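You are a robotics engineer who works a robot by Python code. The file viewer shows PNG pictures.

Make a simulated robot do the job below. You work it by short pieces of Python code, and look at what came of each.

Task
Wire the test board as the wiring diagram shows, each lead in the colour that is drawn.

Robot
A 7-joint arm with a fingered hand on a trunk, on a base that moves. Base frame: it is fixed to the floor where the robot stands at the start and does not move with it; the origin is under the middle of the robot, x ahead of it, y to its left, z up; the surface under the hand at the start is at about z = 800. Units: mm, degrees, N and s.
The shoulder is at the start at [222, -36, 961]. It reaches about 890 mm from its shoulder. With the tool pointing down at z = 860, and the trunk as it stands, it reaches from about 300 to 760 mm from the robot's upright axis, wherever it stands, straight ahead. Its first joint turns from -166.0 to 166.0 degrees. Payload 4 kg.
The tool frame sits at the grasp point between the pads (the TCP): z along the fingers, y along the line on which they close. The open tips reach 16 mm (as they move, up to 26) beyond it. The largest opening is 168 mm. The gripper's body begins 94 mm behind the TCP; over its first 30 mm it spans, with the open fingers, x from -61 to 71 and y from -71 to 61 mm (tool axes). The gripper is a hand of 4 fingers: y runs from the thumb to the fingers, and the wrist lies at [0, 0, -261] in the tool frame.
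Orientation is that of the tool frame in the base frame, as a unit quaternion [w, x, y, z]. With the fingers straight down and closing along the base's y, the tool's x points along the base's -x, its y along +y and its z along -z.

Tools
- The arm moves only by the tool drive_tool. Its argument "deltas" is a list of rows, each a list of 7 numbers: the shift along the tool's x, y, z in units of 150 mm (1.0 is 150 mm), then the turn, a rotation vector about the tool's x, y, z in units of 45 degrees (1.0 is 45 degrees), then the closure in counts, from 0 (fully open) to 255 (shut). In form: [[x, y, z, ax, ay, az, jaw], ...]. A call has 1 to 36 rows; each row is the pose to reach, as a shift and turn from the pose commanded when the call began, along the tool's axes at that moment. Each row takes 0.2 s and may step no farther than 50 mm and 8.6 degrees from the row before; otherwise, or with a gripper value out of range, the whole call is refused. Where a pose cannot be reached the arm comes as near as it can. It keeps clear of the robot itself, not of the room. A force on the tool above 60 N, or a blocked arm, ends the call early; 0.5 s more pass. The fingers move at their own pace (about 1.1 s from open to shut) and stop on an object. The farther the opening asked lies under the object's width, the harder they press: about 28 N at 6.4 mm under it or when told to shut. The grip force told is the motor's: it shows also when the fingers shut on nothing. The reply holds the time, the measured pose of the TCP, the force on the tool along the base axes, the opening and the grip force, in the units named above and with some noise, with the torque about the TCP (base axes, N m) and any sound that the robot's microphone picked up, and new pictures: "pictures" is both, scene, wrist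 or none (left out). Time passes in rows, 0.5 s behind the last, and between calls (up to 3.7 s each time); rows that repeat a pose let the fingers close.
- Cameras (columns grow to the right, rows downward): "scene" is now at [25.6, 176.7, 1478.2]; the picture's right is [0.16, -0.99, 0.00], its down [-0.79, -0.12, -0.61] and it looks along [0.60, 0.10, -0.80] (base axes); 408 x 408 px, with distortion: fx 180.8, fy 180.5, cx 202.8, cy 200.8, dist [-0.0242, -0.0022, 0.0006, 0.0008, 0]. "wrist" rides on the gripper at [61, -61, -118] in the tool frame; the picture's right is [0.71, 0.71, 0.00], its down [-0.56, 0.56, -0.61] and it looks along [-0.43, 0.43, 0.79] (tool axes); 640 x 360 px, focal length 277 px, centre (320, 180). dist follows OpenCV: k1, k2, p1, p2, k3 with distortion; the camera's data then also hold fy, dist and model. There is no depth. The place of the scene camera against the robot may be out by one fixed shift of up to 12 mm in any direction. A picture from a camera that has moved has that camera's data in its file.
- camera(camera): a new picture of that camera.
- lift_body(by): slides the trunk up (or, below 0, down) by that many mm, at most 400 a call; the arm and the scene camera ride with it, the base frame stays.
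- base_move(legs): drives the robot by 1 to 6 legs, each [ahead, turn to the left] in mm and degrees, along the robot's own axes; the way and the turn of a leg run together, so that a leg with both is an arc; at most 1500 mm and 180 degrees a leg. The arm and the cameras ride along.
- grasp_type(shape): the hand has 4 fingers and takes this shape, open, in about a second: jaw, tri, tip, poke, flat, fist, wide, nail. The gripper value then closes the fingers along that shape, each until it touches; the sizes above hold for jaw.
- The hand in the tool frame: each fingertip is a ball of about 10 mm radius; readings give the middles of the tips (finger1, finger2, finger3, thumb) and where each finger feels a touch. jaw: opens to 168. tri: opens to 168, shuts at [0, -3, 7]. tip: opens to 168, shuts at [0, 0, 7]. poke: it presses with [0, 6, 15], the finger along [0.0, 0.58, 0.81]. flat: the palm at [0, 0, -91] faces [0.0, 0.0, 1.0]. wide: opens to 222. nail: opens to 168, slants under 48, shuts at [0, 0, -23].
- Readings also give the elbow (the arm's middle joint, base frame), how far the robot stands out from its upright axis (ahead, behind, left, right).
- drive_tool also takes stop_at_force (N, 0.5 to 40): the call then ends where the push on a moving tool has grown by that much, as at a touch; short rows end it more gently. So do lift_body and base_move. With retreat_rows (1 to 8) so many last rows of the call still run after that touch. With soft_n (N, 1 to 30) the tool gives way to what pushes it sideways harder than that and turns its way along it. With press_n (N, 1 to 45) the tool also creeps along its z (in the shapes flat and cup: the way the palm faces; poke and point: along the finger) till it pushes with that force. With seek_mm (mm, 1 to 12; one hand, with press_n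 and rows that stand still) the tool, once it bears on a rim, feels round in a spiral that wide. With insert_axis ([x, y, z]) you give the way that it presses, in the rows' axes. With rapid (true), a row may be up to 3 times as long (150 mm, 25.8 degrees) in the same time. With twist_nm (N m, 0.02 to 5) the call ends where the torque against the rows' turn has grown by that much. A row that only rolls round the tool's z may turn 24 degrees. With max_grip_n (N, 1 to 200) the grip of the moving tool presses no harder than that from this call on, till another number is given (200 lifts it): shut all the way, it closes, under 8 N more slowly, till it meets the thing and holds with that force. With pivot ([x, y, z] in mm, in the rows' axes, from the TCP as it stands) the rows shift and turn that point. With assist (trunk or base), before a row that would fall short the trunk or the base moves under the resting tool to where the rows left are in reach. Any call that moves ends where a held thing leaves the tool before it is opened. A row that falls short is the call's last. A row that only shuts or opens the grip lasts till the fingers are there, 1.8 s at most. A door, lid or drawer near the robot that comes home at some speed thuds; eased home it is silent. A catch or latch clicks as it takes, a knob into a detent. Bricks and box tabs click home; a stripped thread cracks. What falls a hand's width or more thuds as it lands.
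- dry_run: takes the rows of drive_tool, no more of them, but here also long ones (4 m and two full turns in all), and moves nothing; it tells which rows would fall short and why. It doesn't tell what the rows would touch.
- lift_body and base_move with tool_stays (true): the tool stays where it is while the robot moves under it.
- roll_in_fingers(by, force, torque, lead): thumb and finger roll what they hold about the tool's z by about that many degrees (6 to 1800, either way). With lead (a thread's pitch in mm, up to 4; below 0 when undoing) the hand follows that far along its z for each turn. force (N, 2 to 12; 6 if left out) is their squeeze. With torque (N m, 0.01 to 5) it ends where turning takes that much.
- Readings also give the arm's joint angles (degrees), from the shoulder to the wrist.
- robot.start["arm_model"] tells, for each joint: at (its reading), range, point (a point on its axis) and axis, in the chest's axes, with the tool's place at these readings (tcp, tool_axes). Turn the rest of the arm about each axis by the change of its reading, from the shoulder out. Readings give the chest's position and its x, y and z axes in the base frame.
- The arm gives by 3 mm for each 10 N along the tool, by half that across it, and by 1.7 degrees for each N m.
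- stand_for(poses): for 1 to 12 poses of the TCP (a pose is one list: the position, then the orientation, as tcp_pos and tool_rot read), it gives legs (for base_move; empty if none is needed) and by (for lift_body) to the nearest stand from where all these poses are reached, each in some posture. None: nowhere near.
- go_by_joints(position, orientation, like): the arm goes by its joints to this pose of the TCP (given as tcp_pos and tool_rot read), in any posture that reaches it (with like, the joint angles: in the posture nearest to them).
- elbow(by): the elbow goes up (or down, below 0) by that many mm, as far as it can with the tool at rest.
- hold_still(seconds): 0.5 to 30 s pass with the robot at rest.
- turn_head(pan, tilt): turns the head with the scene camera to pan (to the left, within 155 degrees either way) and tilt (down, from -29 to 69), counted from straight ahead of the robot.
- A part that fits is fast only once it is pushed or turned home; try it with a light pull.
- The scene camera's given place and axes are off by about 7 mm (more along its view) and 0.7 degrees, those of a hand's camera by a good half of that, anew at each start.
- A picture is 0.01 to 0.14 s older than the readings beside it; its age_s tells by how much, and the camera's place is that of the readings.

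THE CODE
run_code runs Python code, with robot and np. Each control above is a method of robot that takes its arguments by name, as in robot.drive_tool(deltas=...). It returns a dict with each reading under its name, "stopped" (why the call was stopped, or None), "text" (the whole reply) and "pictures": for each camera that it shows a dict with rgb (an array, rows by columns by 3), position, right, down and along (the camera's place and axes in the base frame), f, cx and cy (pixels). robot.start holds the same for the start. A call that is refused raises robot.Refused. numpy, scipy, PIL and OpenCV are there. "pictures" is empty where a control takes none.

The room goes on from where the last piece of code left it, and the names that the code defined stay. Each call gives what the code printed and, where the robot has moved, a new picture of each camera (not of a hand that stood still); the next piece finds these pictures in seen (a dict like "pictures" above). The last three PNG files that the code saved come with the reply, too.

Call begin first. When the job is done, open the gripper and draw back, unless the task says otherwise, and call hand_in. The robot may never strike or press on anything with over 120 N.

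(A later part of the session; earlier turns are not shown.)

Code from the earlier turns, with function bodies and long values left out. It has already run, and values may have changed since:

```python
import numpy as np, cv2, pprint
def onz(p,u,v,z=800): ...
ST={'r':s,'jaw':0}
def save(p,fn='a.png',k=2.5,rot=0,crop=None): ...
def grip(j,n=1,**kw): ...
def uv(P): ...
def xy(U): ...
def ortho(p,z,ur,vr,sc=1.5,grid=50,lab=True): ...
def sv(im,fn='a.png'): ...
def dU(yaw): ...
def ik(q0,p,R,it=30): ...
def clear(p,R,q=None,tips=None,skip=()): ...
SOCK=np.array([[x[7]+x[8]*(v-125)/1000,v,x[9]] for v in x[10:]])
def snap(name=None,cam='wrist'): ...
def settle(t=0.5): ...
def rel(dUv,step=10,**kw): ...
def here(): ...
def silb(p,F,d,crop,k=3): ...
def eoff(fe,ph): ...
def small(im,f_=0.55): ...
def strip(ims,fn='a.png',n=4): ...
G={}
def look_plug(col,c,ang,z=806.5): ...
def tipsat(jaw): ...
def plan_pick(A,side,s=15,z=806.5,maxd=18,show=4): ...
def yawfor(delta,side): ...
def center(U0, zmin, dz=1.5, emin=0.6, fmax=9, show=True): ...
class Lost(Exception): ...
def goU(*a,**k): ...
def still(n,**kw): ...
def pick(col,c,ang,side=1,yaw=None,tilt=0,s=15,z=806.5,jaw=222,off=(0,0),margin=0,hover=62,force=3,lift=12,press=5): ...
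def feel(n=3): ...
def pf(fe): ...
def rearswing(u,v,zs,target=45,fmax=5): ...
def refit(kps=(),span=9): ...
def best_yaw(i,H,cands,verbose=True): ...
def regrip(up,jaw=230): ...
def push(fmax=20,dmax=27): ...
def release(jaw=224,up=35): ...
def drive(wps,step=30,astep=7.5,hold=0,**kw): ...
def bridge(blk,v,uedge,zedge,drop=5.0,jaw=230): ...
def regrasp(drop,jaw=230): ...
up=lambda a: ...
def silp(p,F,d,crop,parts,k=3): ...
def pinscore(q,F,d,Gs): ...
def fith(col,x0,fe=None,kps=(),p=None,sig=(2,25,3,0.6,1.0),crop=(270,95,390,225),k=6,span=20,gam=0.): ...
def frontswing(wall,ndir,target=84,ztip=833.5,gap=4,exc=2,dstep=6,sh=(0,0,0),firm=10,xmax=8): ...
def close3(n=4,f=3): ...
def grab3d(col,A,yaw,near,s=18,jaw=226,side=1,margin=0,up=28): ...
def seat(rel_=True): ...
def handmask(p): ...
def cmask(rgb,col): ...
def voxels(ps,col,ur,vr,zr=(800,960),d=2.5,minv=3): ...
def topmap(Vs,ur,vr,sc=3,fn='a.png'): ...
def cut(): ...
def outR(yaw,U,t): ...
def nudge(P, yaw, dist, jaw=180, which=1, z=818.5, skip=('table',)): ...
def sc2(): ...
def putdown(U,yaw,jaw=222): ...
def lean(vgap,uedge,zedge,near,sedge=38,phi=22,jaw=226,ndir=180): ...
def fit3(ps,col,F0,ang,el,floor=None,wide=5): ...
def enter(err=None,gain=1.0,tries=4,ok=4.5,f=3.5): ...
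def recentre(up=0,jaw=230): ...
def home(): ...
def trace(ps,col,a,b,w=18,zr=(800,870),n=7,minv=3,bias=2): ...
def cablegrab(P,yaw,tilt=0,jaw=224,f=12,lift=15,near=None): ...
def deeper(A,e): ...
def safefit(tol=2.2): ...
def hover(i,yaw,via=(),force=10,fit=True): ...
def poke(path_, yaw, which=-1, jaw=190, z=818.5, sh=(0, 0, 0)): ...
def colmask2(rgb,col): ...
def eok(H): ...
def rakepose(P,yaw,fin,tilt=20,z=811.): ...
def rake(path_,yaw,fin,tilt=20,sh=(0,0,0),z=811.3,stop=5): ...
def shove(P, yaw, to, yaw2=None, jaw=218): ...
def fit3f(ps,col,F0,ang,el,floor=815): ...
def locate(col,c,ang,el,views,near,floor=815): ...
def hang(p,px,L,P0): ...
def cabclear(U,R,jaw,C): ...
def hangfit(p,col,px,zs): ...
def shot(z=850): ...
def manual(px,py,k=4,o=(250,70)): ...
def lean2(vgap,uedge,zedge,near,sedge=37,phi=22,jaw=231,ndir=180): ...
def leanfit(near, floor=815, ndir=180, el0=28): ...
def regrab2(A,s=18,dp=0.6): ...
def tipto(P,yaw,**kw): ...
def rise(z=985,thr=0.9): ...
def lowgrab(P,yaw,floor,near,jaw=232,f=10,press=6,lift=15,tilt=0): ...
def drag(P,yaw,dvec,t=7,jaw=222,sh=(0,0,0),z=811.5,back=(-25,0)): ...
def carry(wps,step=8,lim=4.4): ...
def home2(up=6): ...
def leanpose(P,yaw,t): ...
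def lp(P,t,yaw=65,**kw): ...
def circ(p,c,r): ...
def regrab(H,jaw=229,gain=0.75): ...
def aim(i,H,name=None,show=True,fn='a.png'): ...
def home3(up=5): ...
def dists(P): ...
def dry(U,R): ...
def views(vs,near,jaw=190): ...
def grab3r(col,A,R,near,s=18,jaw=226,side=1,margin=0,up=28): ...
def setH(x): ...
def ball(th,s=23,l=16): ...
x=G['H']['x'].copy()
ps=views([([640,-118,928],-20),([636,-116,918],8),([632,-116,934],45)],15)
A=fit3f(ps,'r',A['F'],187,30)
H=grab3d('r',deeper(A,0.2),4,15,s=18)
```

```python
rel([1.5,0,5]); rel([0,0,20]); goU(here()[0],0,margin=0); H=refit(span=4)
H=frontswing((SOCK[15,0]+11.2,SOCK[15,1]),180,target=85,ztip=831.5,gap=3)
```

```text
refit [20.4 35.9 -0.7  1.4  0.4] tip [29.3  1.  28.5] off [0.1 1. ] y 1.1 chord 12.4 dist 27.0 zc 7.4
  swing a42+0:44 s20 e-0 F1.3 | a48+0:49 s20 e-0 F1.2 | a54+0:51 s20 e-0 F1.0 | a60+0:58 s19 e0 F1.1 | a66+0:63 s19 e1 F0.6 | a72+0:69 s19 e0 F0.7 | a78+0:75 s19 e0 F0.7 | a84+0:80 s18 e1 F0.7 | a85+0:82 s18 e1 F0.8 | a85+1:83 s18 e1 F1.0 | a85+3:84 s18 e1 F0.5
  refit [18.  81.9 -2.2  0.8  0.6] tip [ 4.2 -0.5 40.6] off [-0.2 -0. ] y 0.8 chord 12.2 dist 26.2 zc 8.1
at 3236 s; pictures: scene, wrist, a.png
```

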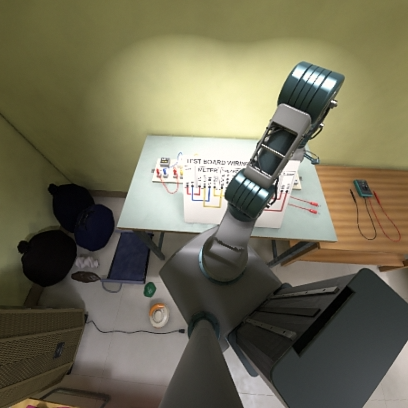

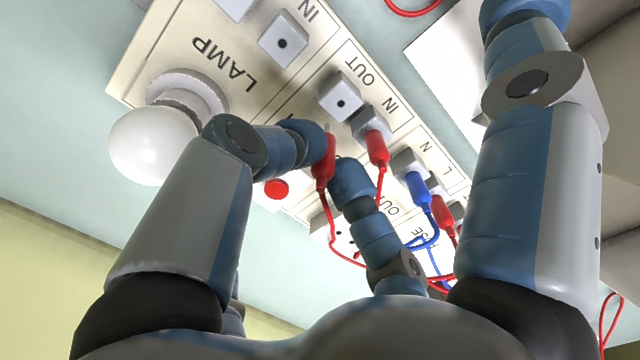

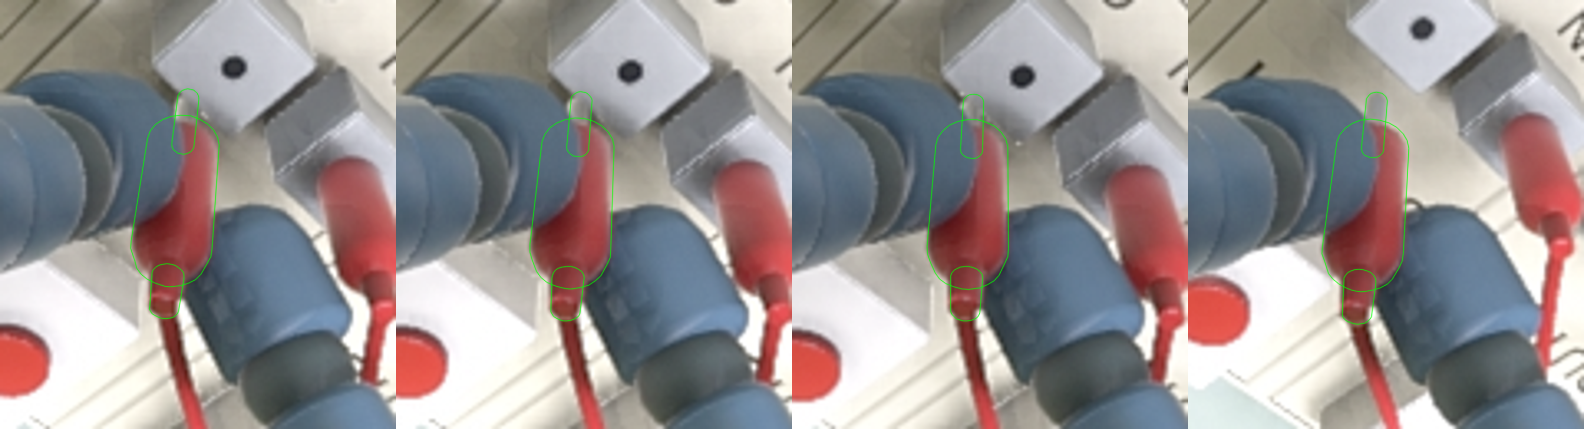

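```python
best_yaw(17,G['H'],[-90,-60,-45,-30,-15,0,15,25,35,45,55]);
for U,y in [([625,-130,1000],0),([600,-170,1070],20),([585,-214,1090],35),([545,-225,1040],35),([545,-225,940],35),([545,-222,905],35)]:
    q,e=ik(ST['r']['joint angles'],xy(U),dU(y),it=80); print(U,y,round(e,1),round(q[6]),clear(xy(U),dU(y),q)[:2], 'len',round(np.linalg.norm(np.array(U)+[0,0,15]-(SOCK[12]+[0,0,40]))))
```

```text
(-90, (-10.0, 'plugs', 'f0'), -56, np.float64(0.1))
   (-60, (12.0, 'lamp', 'f1'), -82, np.float64(0.4))
   (-45, (21.2, 'lamp', 'f1'), -95, np.float64(0.2))
   (-30, (24.8, 'lamp', 'f2'), -109, np.float64(0.0))
   (-15, (3.4, 'lamp', 'f2'), -122, np.float64(0.4))
   (0, (-18.2, 'lamp', 'f2'), -136, np.float64(0.1))
   (15, (-27.2, 'lamp', 'f2'), -149, np.float64(0.1))
   (25, (-15.5, 'lamp', 'f2'), -157, np.float64(0.0))
   (35, (-1.6, 'lamp', 'f2'), -165, np.float64(0.0))
   (45, (12.6, 'lamp', 'f2'), -172, np.float64(0.5))
   (55, (18.9, 'switch', 'f2'), -172, np.float64(2.6))
[625, -130, 1000] 0 0.1 -126 [(22.8, 'card', 'f0'), (100.3, 'gusR', 'f0')] len 181
[600, -170, 1070] 20 0.1 -149 [(69.0, 'card', 'f0'), (107.7, 'gusR', 'shoulder')] len 258
[585, -214, 1090] 35 0.4 -166 [(80.6, 'card', 'f1'), (111.9, 'gusR', 'shoulder')] len 302
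[545, -225, 1040] 35 0.4 -170 [(48.9, 'card', 'f1'), (117.6, 'gusR', 'shoulder')] len 279
[545, -225, 940] 35 0.1 -170 [(43.8, 'card', 'palm'), (45.4, 'lamp', 'f2')] len 230
[545, -222, 905] 35 0.1 -170 [(26.9, 'lamp', 'f2'), (46.6, 'card', 'palm')] len 219
at 3236 s; pictures: none, as the robot has not moved
```

```python
grip(255,n=3,max_grip_n=10); U0=here()[0]
for U,y in [([U0[0]+3,U0[1],940],0),([625,-130,1000],0),([612,-150,1045],15),([598,-185,1075],28)]:
    r=goU(U,y,step=10,astep=5,margin=4,hold=2); F=uv(r['mean force']); print(np.round(U),F,pf(feel(1)))
    if np.linalg.norm(F)>1.5: break
p=snap(); save(p,'a.png',k=2)
```

```text
[ 613. -131.  940.] [-0.3 -0.4  0.1] off [-0.7  0. ] y 0.7 chord 11.4 dist 26.2 zc 8.1
[ 625 -130 1000] [ 0.2 -0.1  0.3] off [0.5 0.2] y 1.2 chord 11.5 dist 26.2 zc 8.1
[ 612 -150 1045] [-0.1 -0.1 -0.1] off [0.2 0.2] y 0.7 chord 12.6 dist 26.2 zc 8.1
[ 598 -185 1075] [ 0.2  0.3 -0.3] off [-0.2  0.1] y 0.8 chord 12.9 dist 26.2 zc 8.1
at 3243 s; pictures: scene, wrist, a.png
```

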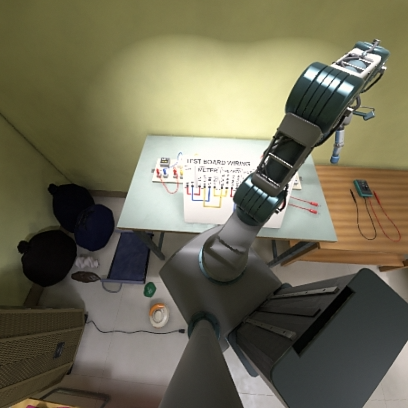

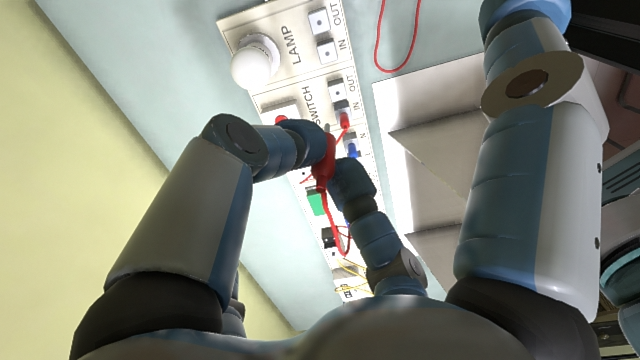

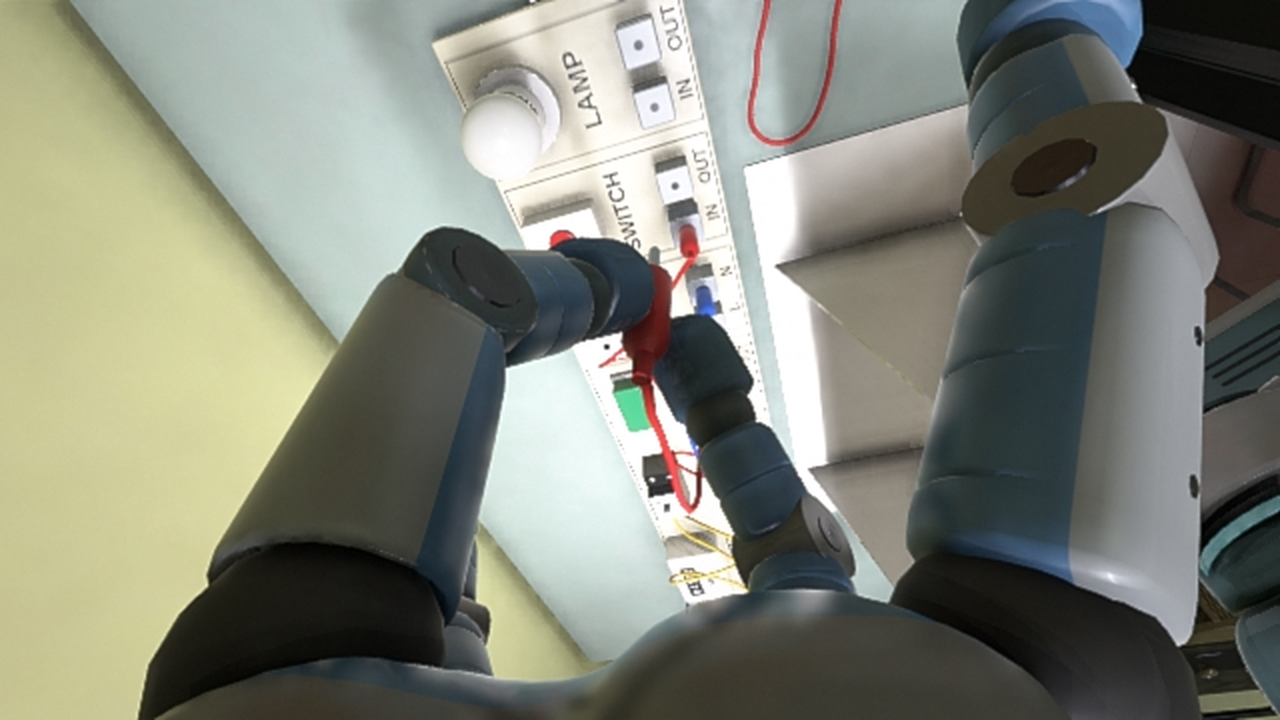

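```python
ims=[]
for U,y in [([560,-215,1055],32),([525,-228,1000],32),([520,-228,940],32),([530,-225,895],33)]:
    r=goU(U,y,step=10,astep=5,margin=4,hold=2); F=uv(r['mean force']); print(np.round(U),F,pf(feel(1)),r['joint angles'][6]); ims.append(snap()['rgb'])
    if np.linalg.norm(F)>1.5: break
while len(ims)<4: ims.append(ims[0]*0)
sv(np.vstack([np.hstack(ims[:2]),np.hstack(ims[2:])]))
```

```text
[ 560 -215 1055] [ 0.  -0.1 -0.2] off [0.3 0. ] y 1.2 chord 11.6 dist 26.2 zc 8.1 -167.7
[ 525 -228 1000] [ 0.2 -0.2 -0.2] off [0.  0.2] y 0.9 chord 12.4 dist 26.2 zc 8.1 -172.7
[ 520 -228  940] [ 0.1  0.2 -0.5] off [0.3 0.3] y 1.4 chord 12.1 dist 26.2 zc 8.1 -172.5
[ 530 -225  895] [ 0.1 -0.3 -0.3] off [-0.4  0.3] y 1.0 chord 12.5 dist 26.2 zc 8.1 -172.3
at 3251 s; pictures: scene, wrist, a.png
```

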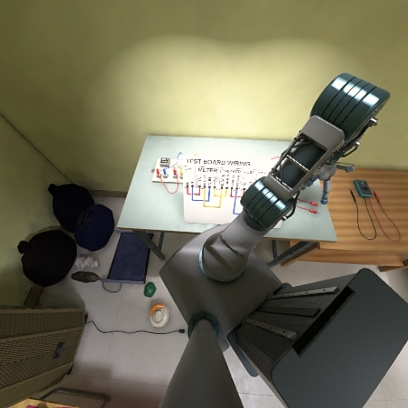

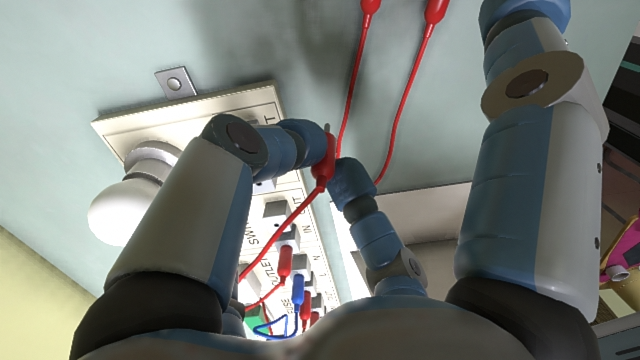

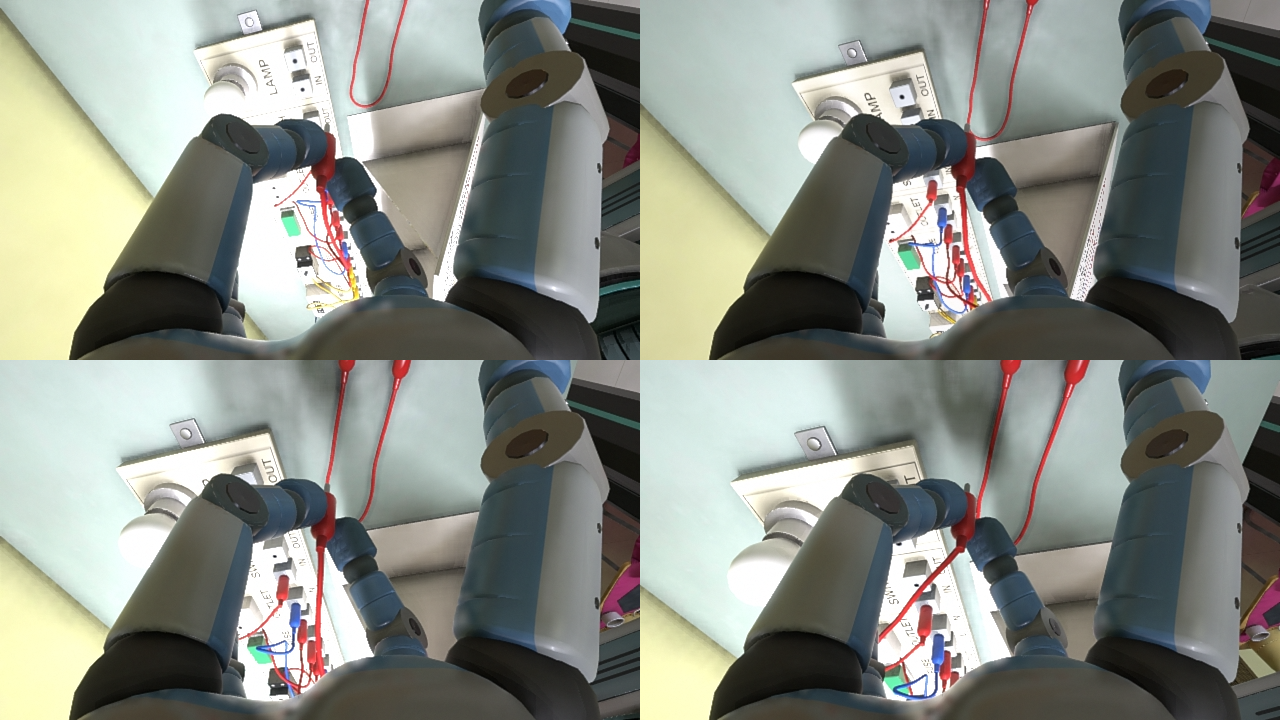

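```python
best_yaw(17,G['H'],[38,40,42,44])
goU([545,-222,905],35,step=10,margin=4)
err=hover(17,41,force=10,fit=True); print(ST['r']['joint angles'],uv(settle(1)['mean force'])); save(snap(),'b.png',k=2)
```

```text
(38, (2.6, 'lamp', 'f2'), -169, np.float64(0.0))
   (40, (5.5, 'lamp', 'f2'), -171, np.float64(0.0))
   (42, (8.3, 'lamp', 'f2'), -172, np.float64(0.5))
   (44, (11.2, 'lamp', 'f2'), -172, np.float64(0.5))
  holes []
  using last offset [0. 0. 0.]
  tip - hole [-0.3 -0.  11.5] plug dir [  0.1   0.  -57.3]
  holes [(17, [1.9, 1.7])]
  tip - hole [1.8 2.3 6.3] plug dir [  0.    0.  -57.3]
  x [17.9 82.3 -2.8  0.5  0.6]
[80.3, 7.3, 29.6, 103.9, -11.8, 48.6, -170.7] [ 0.2  0.3 -0. ]
at 3258 s; pictures: scene, wrist, a.png, b.png
```

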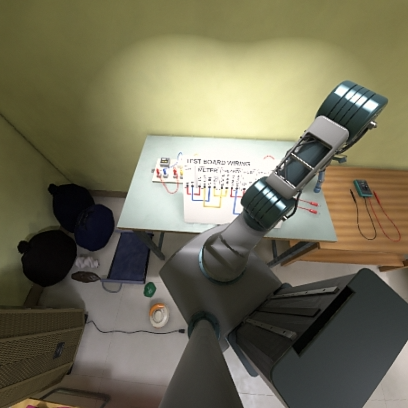

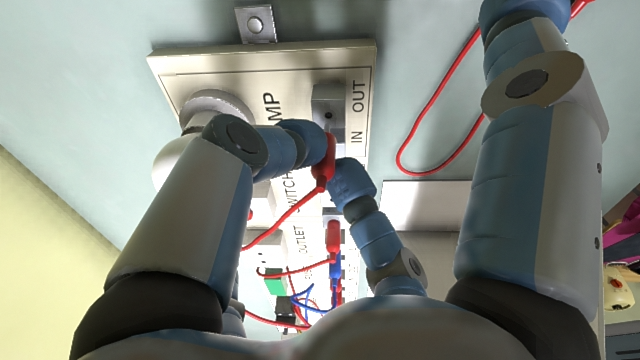

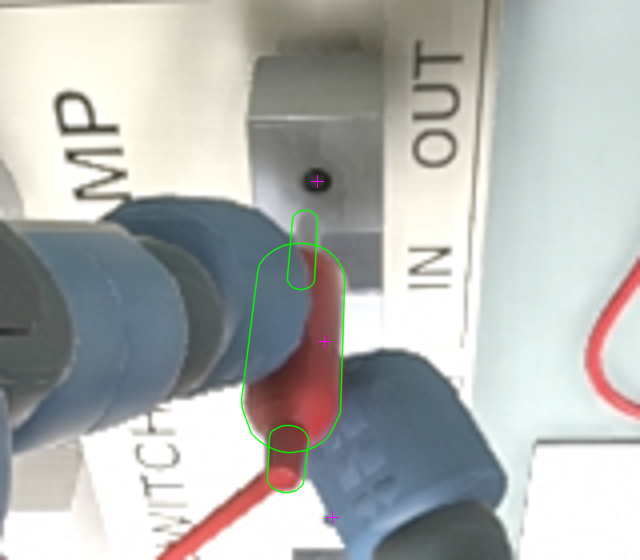

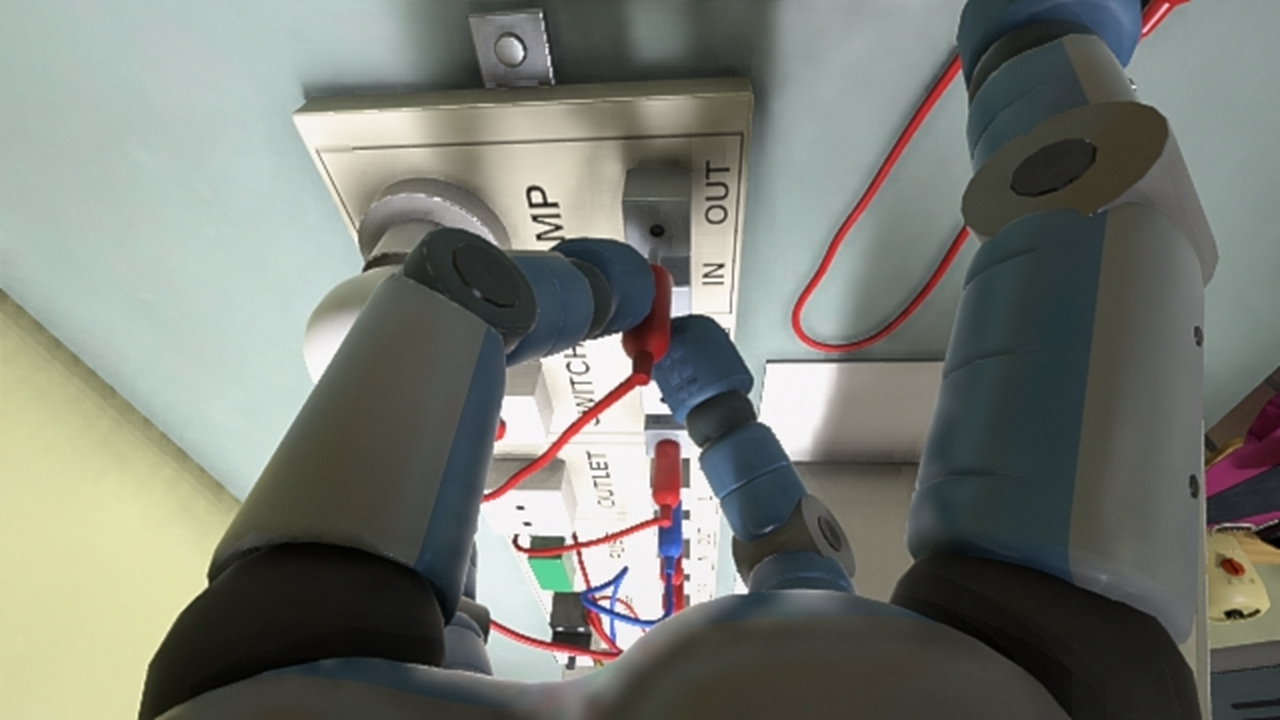

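```python
d=enter(err=None,tries=3)
```

```text
STOPPED stopped in row 17: the force on the tool changed by as much as was ask
  depth 3.9 F [-0.   0.1  0.6] off [-0.  0.] y 1.1 chord 12.1 dist 26.2 zc 8.1
  refit [18.2 81.9 -2.8  1.   1. ] tip [ 3.8 -0.6 40.9] off [-0.1  0.2] y 1.1 chord 12.0 dist 26.2 zc 8.1
  holes [(15, [1.5, 2.0]), (17, [1.7, 3.8])]
  tip - hole [ 0.3  1.8 -6.4] plug dir [ -0.3  -0.3 -57.3]
STOPPED stopped in row 13: the force on the tool changed by as much as was ask
  depth 5.9 F [-0.1  0.2  1. ] off [-0.6  0. ] y 0.8 chord 11.9 dist 26.2 zc 8.1
  holes [(15, [0.5, 2.0])]
  tip - hole [-0.7 -2.2 -5.7] plug dir [ -0.3  -0.3 -57.3]
at 3270 s; pictures: scene, wrist, a.png
```

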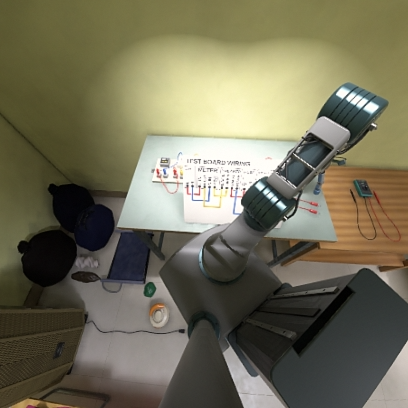

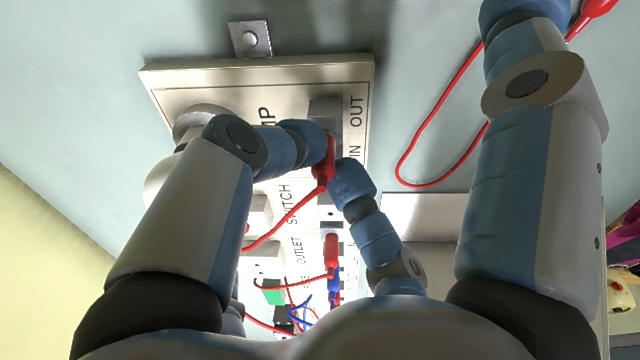

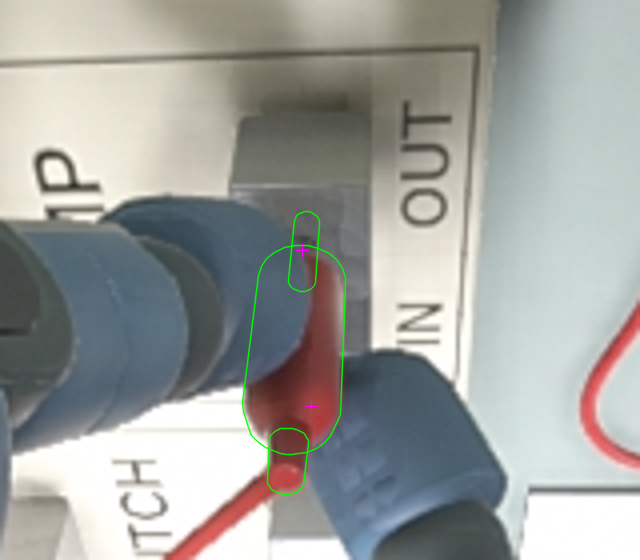

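```python
ok=home3()
```

```text
push (cmd depth, depth, Fz, Fside) [(8.0, 5.5, 2.4, 0.9), (10.0, 7.5, 2.3, 0.9)]
  touch [None, [0.1, 6.3, 7.0], None, [0.2, -5.8, 6.3]]
not sliding
at 3273 s; pictures: scene, wrist
```

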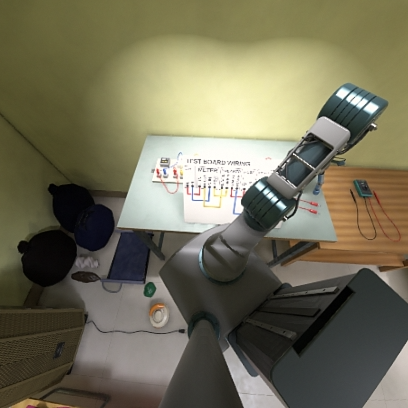

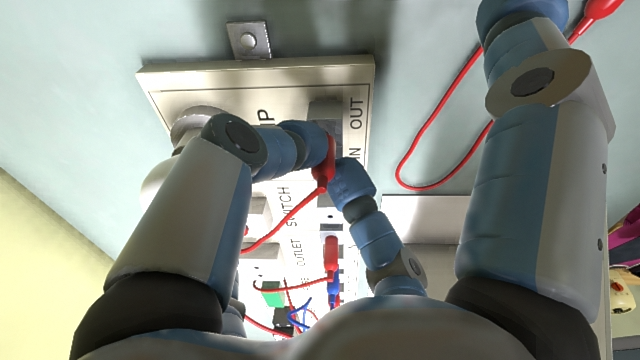

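```python
ok=home(); print('home',ok)
if ok: print('rise',rise(985))
save(snap(),'a.png',k=2)
```

```text
push (cmd depth, depth, Fz, Fside) [(12.0, 9.6, 3.7, 0.8), (14.0, 9.2, 6.4, 0.6), (16.0, 11.6, 8.5, 0.8), (18.0, 12.0, 11.2, 2.3), (20.0, 16.1, 8.4, 1.3), (22.0, 16.1, 10.8, 1.9), (24.0, 16.4, 14.5, 3.3), (26.0, 16.7, 19.0, 2.9)]
  touch [None, [0.4, 6.8, 7.1], None, [0.3, -4.7, 6.0]]
t 3285.6 U [ 591.1 -220.4  898.4] yaw 40.9 zaxis [  4.    7.2 -56.7] F [-1.2  0.4  0.1] gap 37.9 gf 0.0 J [80.8, 7.5, 28.7, 103.0, -12.3, 50.4, -170.8] trunk 1.0 [(14.5, 'plugs', 'f1'), (37.9, 'lamp', 'f2')]
home True
rise True
at 3293 s; pictures: scene, wrist, b.png, a.png
```

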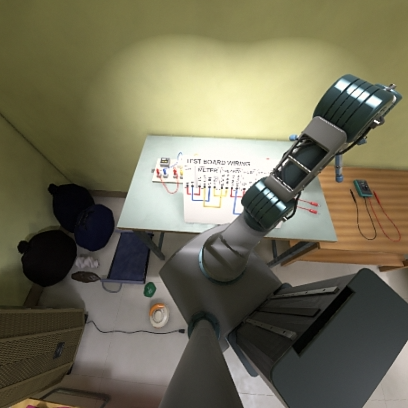

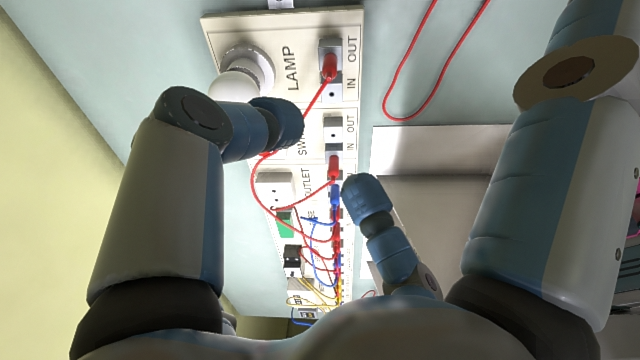

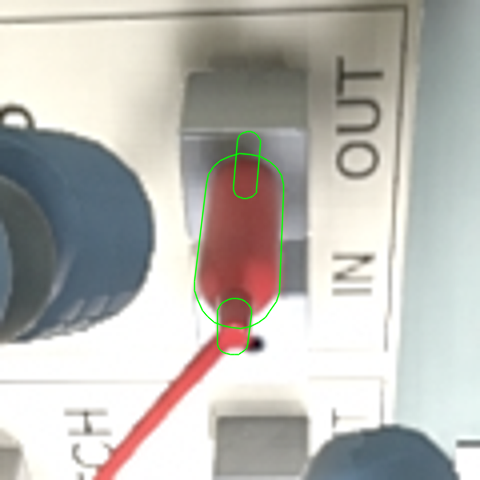

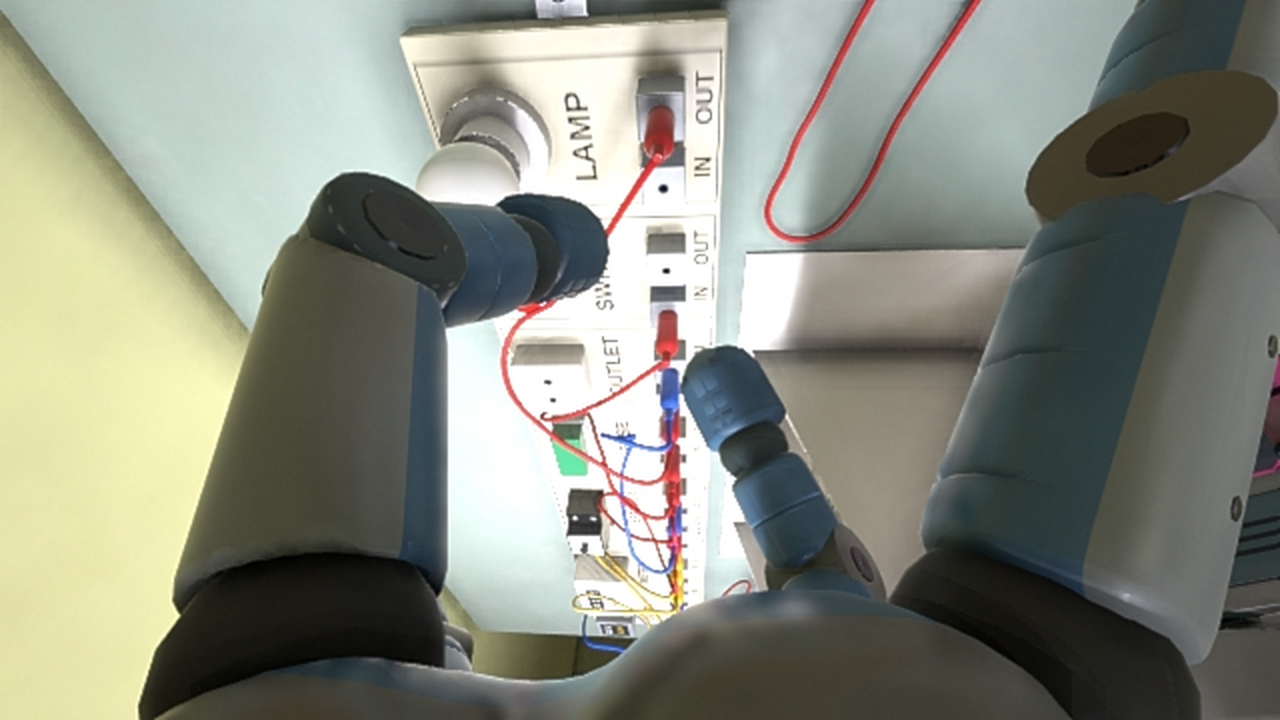

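```python
goU([600,-200,1010],30,step=15,astep=6,margin=4)
ps=views([([610,-150,1000],25),([640,-130,1000],-30),([660,-130,1000],-90),([650,-140,1000],-150)],15,jaw=165)
sv(np.vstack([np.hstack([p['rgb'] for p in ps[:2]]),np.hstack([p['rgb'] for p in ps[2:]])]),'a.png')
Vr=voxels(ps,'r',(560,760),(-230,40),zr=(835,990),d=2.0,minv=3)
for v in np.arange(-210,30,12):
    m=Vr[(abs(Vr[:,1]-v)<2.1)&(Vr[:,0]>603)]
    if len(m): print(v,np.median(m,0),m.min(0),m.max(0),len(m))
```

```text
[610, -150, 1000] 25 [-0.   0.1 -0.1] True
[640, -130, 1000] -30 [ 0.  -0.2 -0.3] True
[660, -130, 1000] -90 [0.3 0.1 0.1] True
[650, -140, 1000] -150 [ 0.1 -0.1 -0.3] True
-198 [ 604. -198.  869.] [ 604. -200.  851.] [ 608. -196.  887.] 71
-186 [ 610. -186.  873.] [ 606. -188.  857.] [ 614. -184.  895.] 103
-174 [ 616. -174.  881.] [ 614. -176.  871.] [ 620. -172.  891.] 41
-162 [ 626. -162.  869.] [ 622. -164.  853.] [ 630. -160.  887.] 91
-150 [ 636. -150.  869.] [ 630. -152.  851.] [ 640. -148.  887.] 99
-138 [ 648. -138.  861.] [ 640. -140.  835.] [ 662. -136.  883.] 157
-126 [ 662. -126.  857.] [ 650. -128.  835.] [ 682. -124.  883.] 284
-114 [ 676. -114.  851.] [ 666. -116.  835.] [ 690. -112.  887.] 560
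-102 [ 682. -102.  870.] [ 670. -104.  837.] [ 694. -100.  913.] 186
-90 [688. -90. 877.] [604. -92. 847.] [698. -88. 915.] 123
-78 [682. -78. 875.] [604. -80. 841.] [704. -76. 901.] 309
-66 [673. -66. 883.] [614. -68. 853.] [690. -64. 905.] 200
-54 [664. -54. 895.] [656. -56. 879.] [676. -52. 911.] 112
-42 [656. -44. 893.] [652. -44. 881.] [662. -42. 905.] 28
at 3304 s; pictures: scene, wrist, a.png
```

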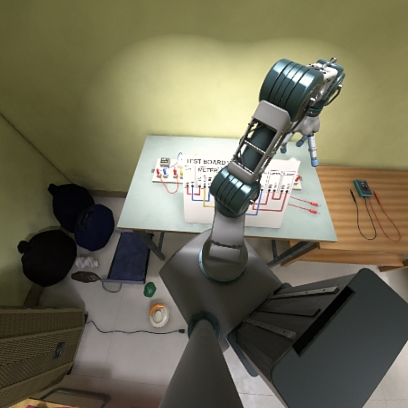

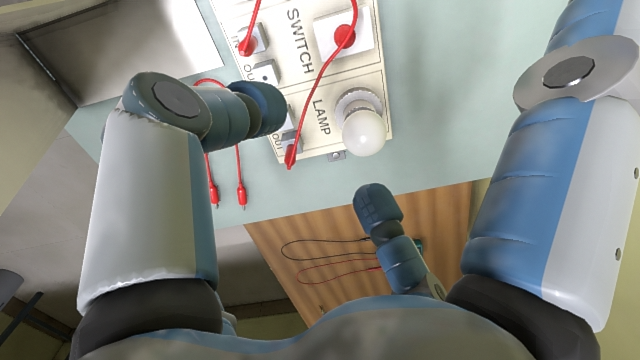

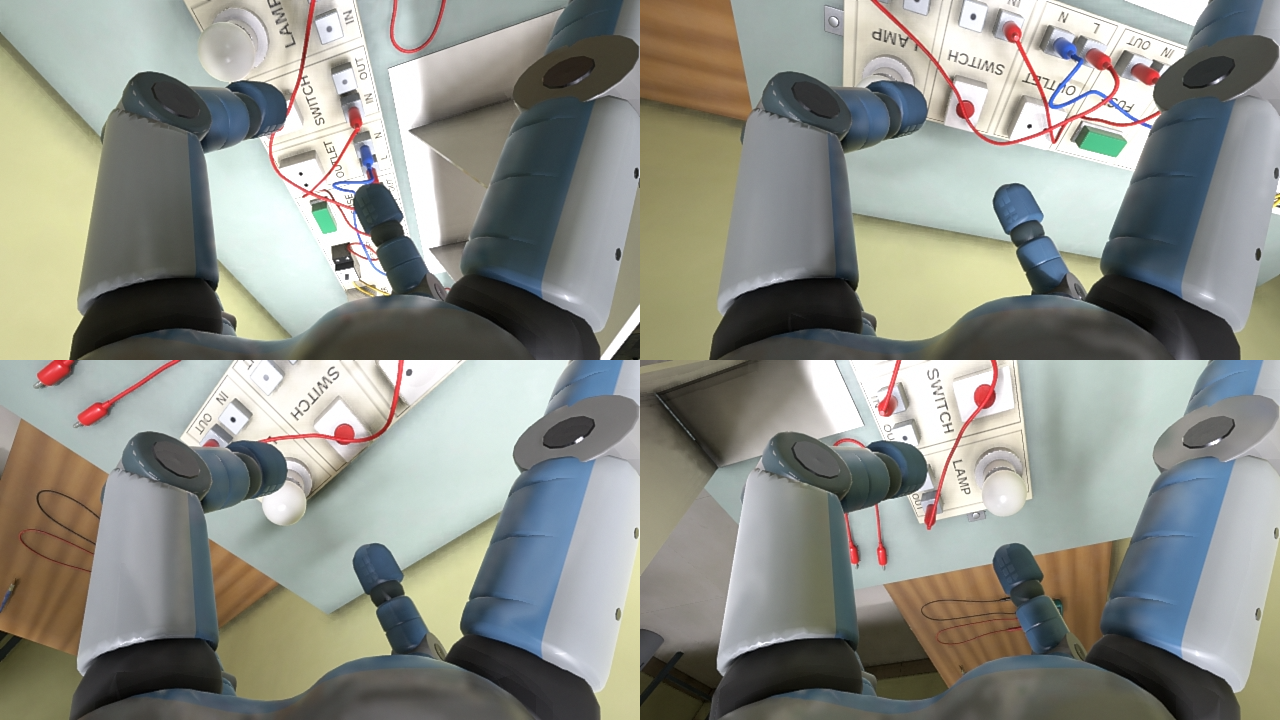

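```python
ps2=views([([700,-115,975],-150),([720,-100,945],-117),([735,-125,945],-85),([730,-150,960],-190)],15,jaw=165)
sv(np.vstack([np.hstack([p['rgb'] for p in ps2[:2]]),np.hstack([p['rgb'] for p in ps2[2:]])]),'a.png')
Vr=voxels(ps+ps2,'r',(590,720),(-215,40),zr=(849,960),d=1.5,minv=4)
for v in np.arange(-200,30,10):
    m=Vr[(abs(Vr[:,1]-v)<1.6)&(Vr[:,0]>603)]
    if len(m): print(v,np.median(m,0),m.min(0),m.max(0),len(m))
```

```text
[700, -115, 975] -150 [ 0.2  0.1 -0.1] True
[720, -100, 945] -117 [ 0.4 -0.  -0.6] True
[735, -125, 945] -85 [0.2 0.1 0.1] False
[730, -150, 960] -190 [-0.2 -0.  -0.1] True
-200 [ 603.5 -200.   873. ] [ 603.5 -201.5  859.5] [ 605.  -198.5  882. ] 48
-190 [ 608.  -189.5  871.5] [ 605.  -191.   862.5] [ 611.  -189.5  897. ] 67
-180 [ 615.5 -179.8  873. ] [ 614.  -180.5  867. ] [ 617.  -179.   877.5] 26
-170 [ 621.5 -168.5  864.8] [ 621.5 -171.5  859.5] [ 624.5 -168.5  876. ] 26
-160 [ 627.5 -161.   867. ] [ 624.5 -161.   858. ] [ 630.5 -159.5  874.5] 62
-150 [ 636.5 -149.   865.5] [ 633.5 -150.5  856.5] [ 639.5 -149.   873. ] 55
-140 [ 644. -140.  864.] [ 641.  -141.5  856.5] [ 648.5 -138.5  873. ] 93
-130 [ 654.5 -129.5  864. ] [ 650. -131.  849.] [ 663.5 -129.5  871.5] 78
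-120 [ 671.  -119.   856.5] [ 663.5 -120.5  849. ] [ 684.5 -119.   874.5] 249
-110 [ 678.5 -110.   859.5] [ 668.  -111.5  849. ] [ 687.5 -108.5  891. ] 519
-100 [ 683. -101.  879.] [ 669.5 -101.   853.5] [689.  -99.5 916.5] 183
-90 [687.5 -89.  880.5] [603.5 -90.5 871.5] [690.5 -89.  892.5] 67
-80 [608. -80. 876.] [603.5 -81.5 853.5] [614.  -78.5 895.5] 232
-70 [618.5 -69.5 874.5] [612.5 -71.  853.5] [623.  -69.5 894. ] 135
-60 [627.5 -59.8 873. ] [621.5 -60.5 855. ] [632. -59. 888.] 138
-50 [639.5 -51.5 882. ] [635.  -51.5 874.5] [645.5 -48.5 910.5] 28
-20 [624.5 -21.5 906. ] [621.5 -21.5 901.5] [630.5 -21.5 918. ] 21
at 3314 s; pictures: scene, wrist, a.png
```

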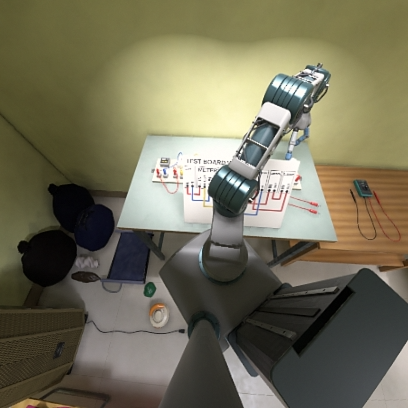

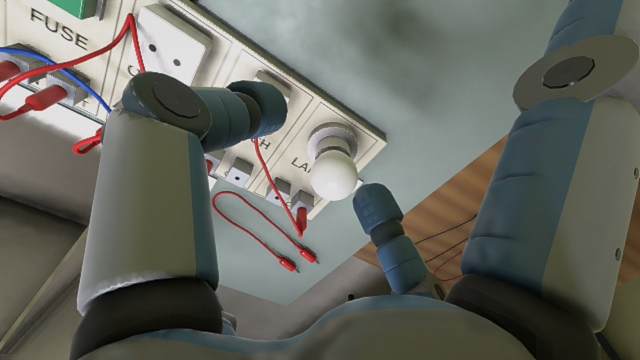

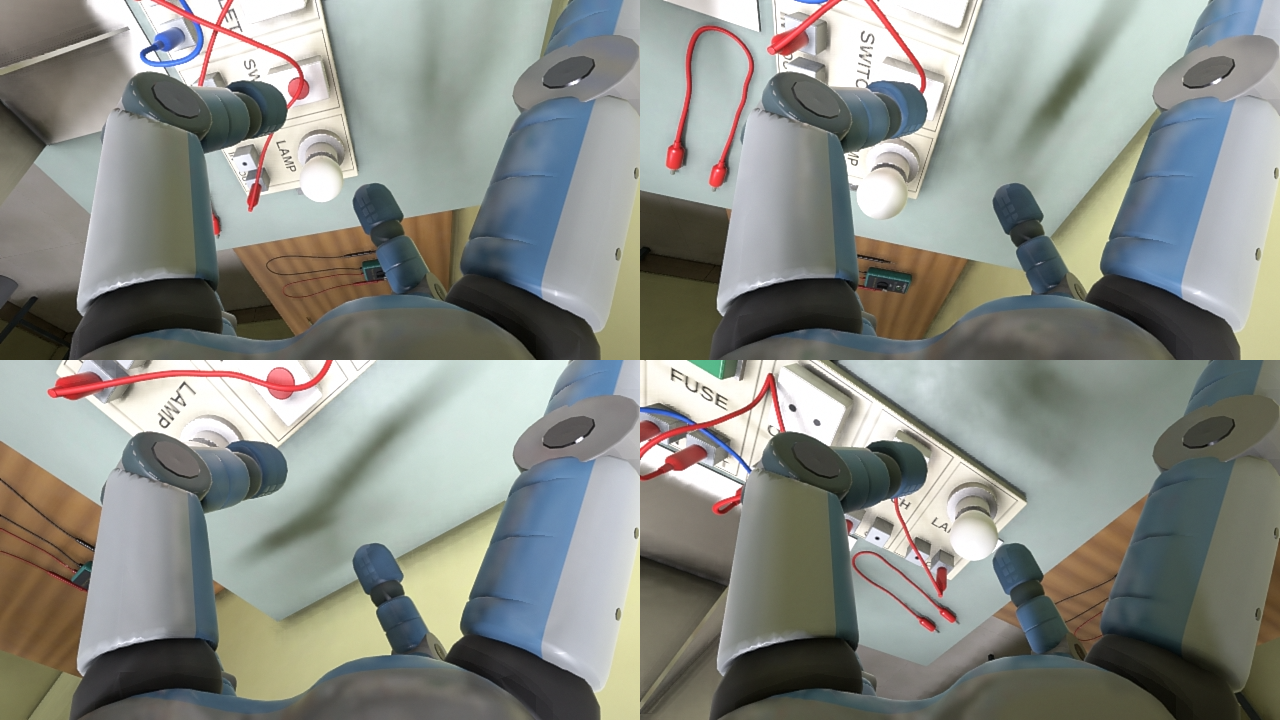

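```python
goU([680,-170,1005],-150,step=20,astep=7,margin=4); goU([520,-260,1005],-105,step=20,astep=7,margin=4); goU([490,-240,940],-105,step=15,hold=1,margin=4); p0=snap()
goU([485,-285,885],-105,step=15,hold=1,margin=4); p1=snap()
sv(np.vstack([p0['rgb'],p1['rgb']]),'a.png'); sv(np.hstack([ortho(p,805,(400,620),(-350,-100),sc=2.5) for p in (p0,p1)]),'b.png')
for R,U in ((dU(0),[622,-124,848]),(dU(-180),[621,-124,841])):
    q,e=ik(ST['r']['joint angles'],xy(U),R,it=100); print(e,np.round(q),clear(xy(U),R,q,tips=tipsat(226))[:5])
```

```text
0.4615255143190083 [  78.  -11.   29.  115.    0.   36. -118.] [(6.6, 'socks', 'f1'), (11.5, 'plugs', 'f1'), (16.0, 'board', 'f1'), (17.4, 'lamp', 'f3'), (20.0, 'switch', 'f1')]
0.18114184525016563 [20. 67. 42. 93.  0. 46. 41.] [(5.6, 'socks', 'f3'), (9.0, 'board', 'f1'), (10.5, 'plugs', 'f3'), (17.2, 'lamp', 'f1'), (21.0, 'switch', 'f3')]
at 3321 s; pictures: scene, wrist, a.png, b.png
```

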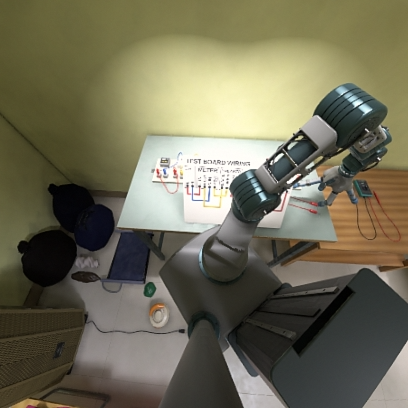

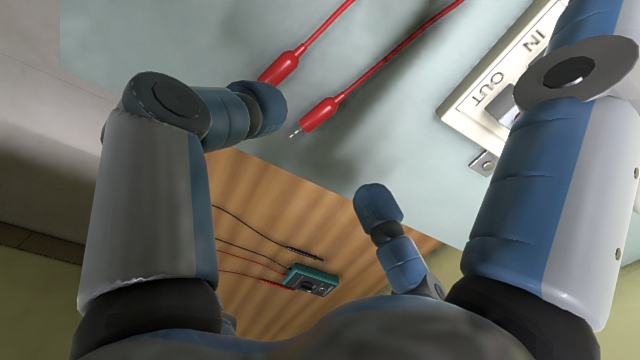

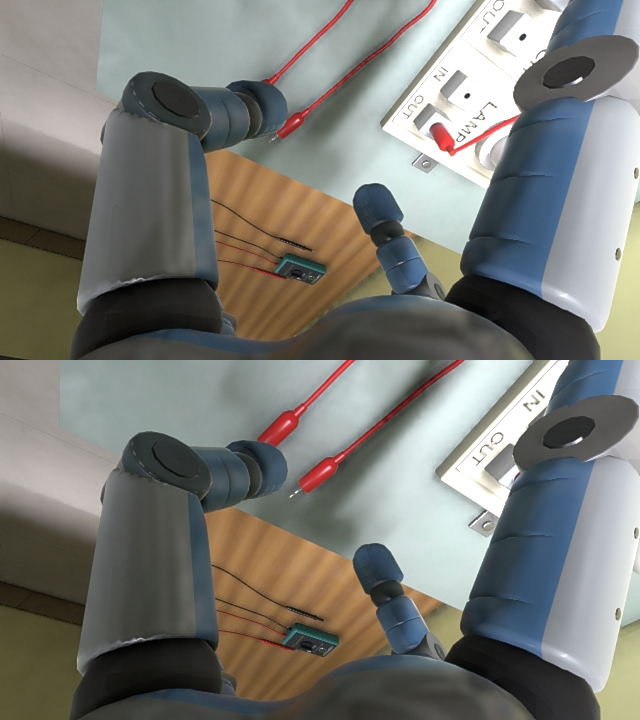

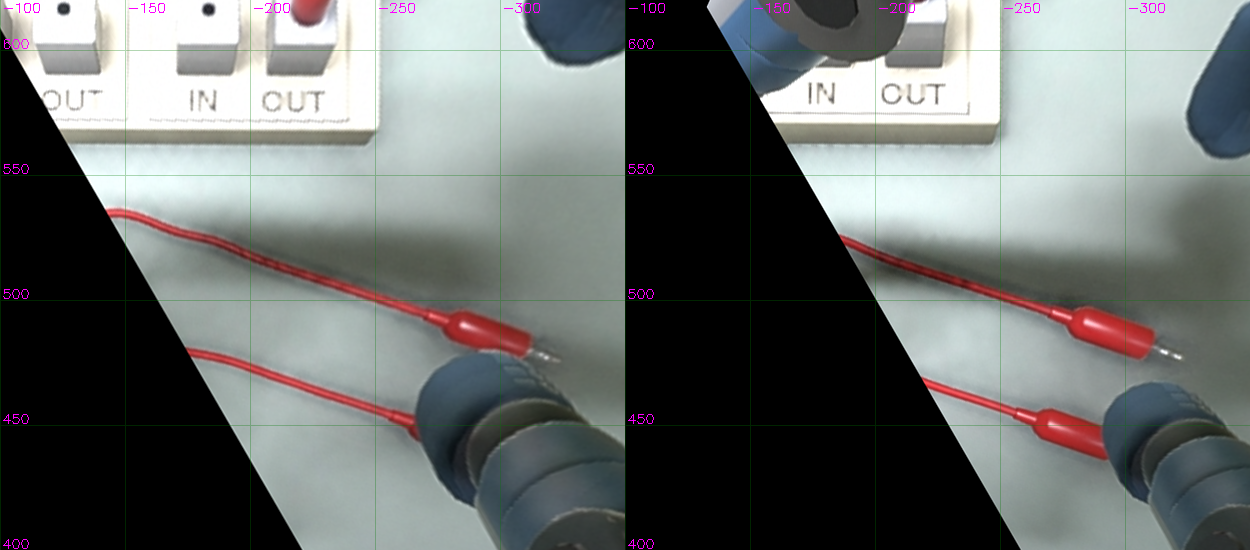

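```python
def tri2(obs):
    M=np.zeros((3,3)); b=np.zeros(3)
    for p,(x,y) in obs:
        o=p['position']; d=onz(p,x,y,700)-o; d/=np.linalg.norm(d); Q=np.eye(3)-np.outer(d,d); M+=Q; b+=Q@o
    return uv(np.linalg.solve(M,b))
print('meter on desk',tri2([(p0,(311,268)),(p1,(321,278)),(ps[3],(420,245))][:2]))
print(tri2([(p0,(311,249)),(p1,(324,259))]), tri2([(p1,(324,259)),(ps2[0],(378,253))]))
```

```text
meter on desk [ 765.1 -768.4  601.9]
[ 685.7 -620.4  664.2] [ 711.5 -663.8  632.2]
at 3321 s; pictures: none, as the robot has not moved
```

```python
H=pick('r',(486,-294),-107,side=-1,s=16,jaw=224,press=6.5)
```

```text
plug F [ 480.3 -307.3  806.5] ang -109.6 fill 0.95 cmd-cam [ 1.  -0.6 -0.9]
  clear [(33.8, 'board', 'f0'), (44.8, 'socks', 'f0'), (51.6, 'foot', 'f0')]
STOPPED stopped in row 9: the force on the tool changed by as much as was aske
  down at [ 488.  -292.   818.6] [None, [-0.5, 19.8, 17.9], None, [-0.1, -20.1, 17.6]]
  press [ 0.  -0.8  5.2] [None, [0.9, 20.3, 18.3], None, [0.6, -19.3, 18.7]]
  gap 6.1 gf 2.6 tips [0.1, 12.1, 7.2] [-0.7, -12.6, 7.4] idle [117.8, 0.2, -7.5] touch [None, [0.7, 9.2, 12.5], None, [0.0, -8.4, 14.7]] meanF [0.22, -0.09, 5.96]
  gap 5.6 gf 3.0 tips [0.1, 12.1, 7.2] [-0.7, -12.6, 7.4] idle [111.1, 0.0, -2.8] touch [None, [-0.4, 6.6, 9.7], None, [0.1, -6.0, 10.8]] meanF [0.33, -0.26, -0.12]
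  held [ 16.  180.2  -1.6   0.9  -3.8] off [-0.1  3.2] chord 12.399999999999999
at 3333 s; pictures: scene, wrist, a.png
```

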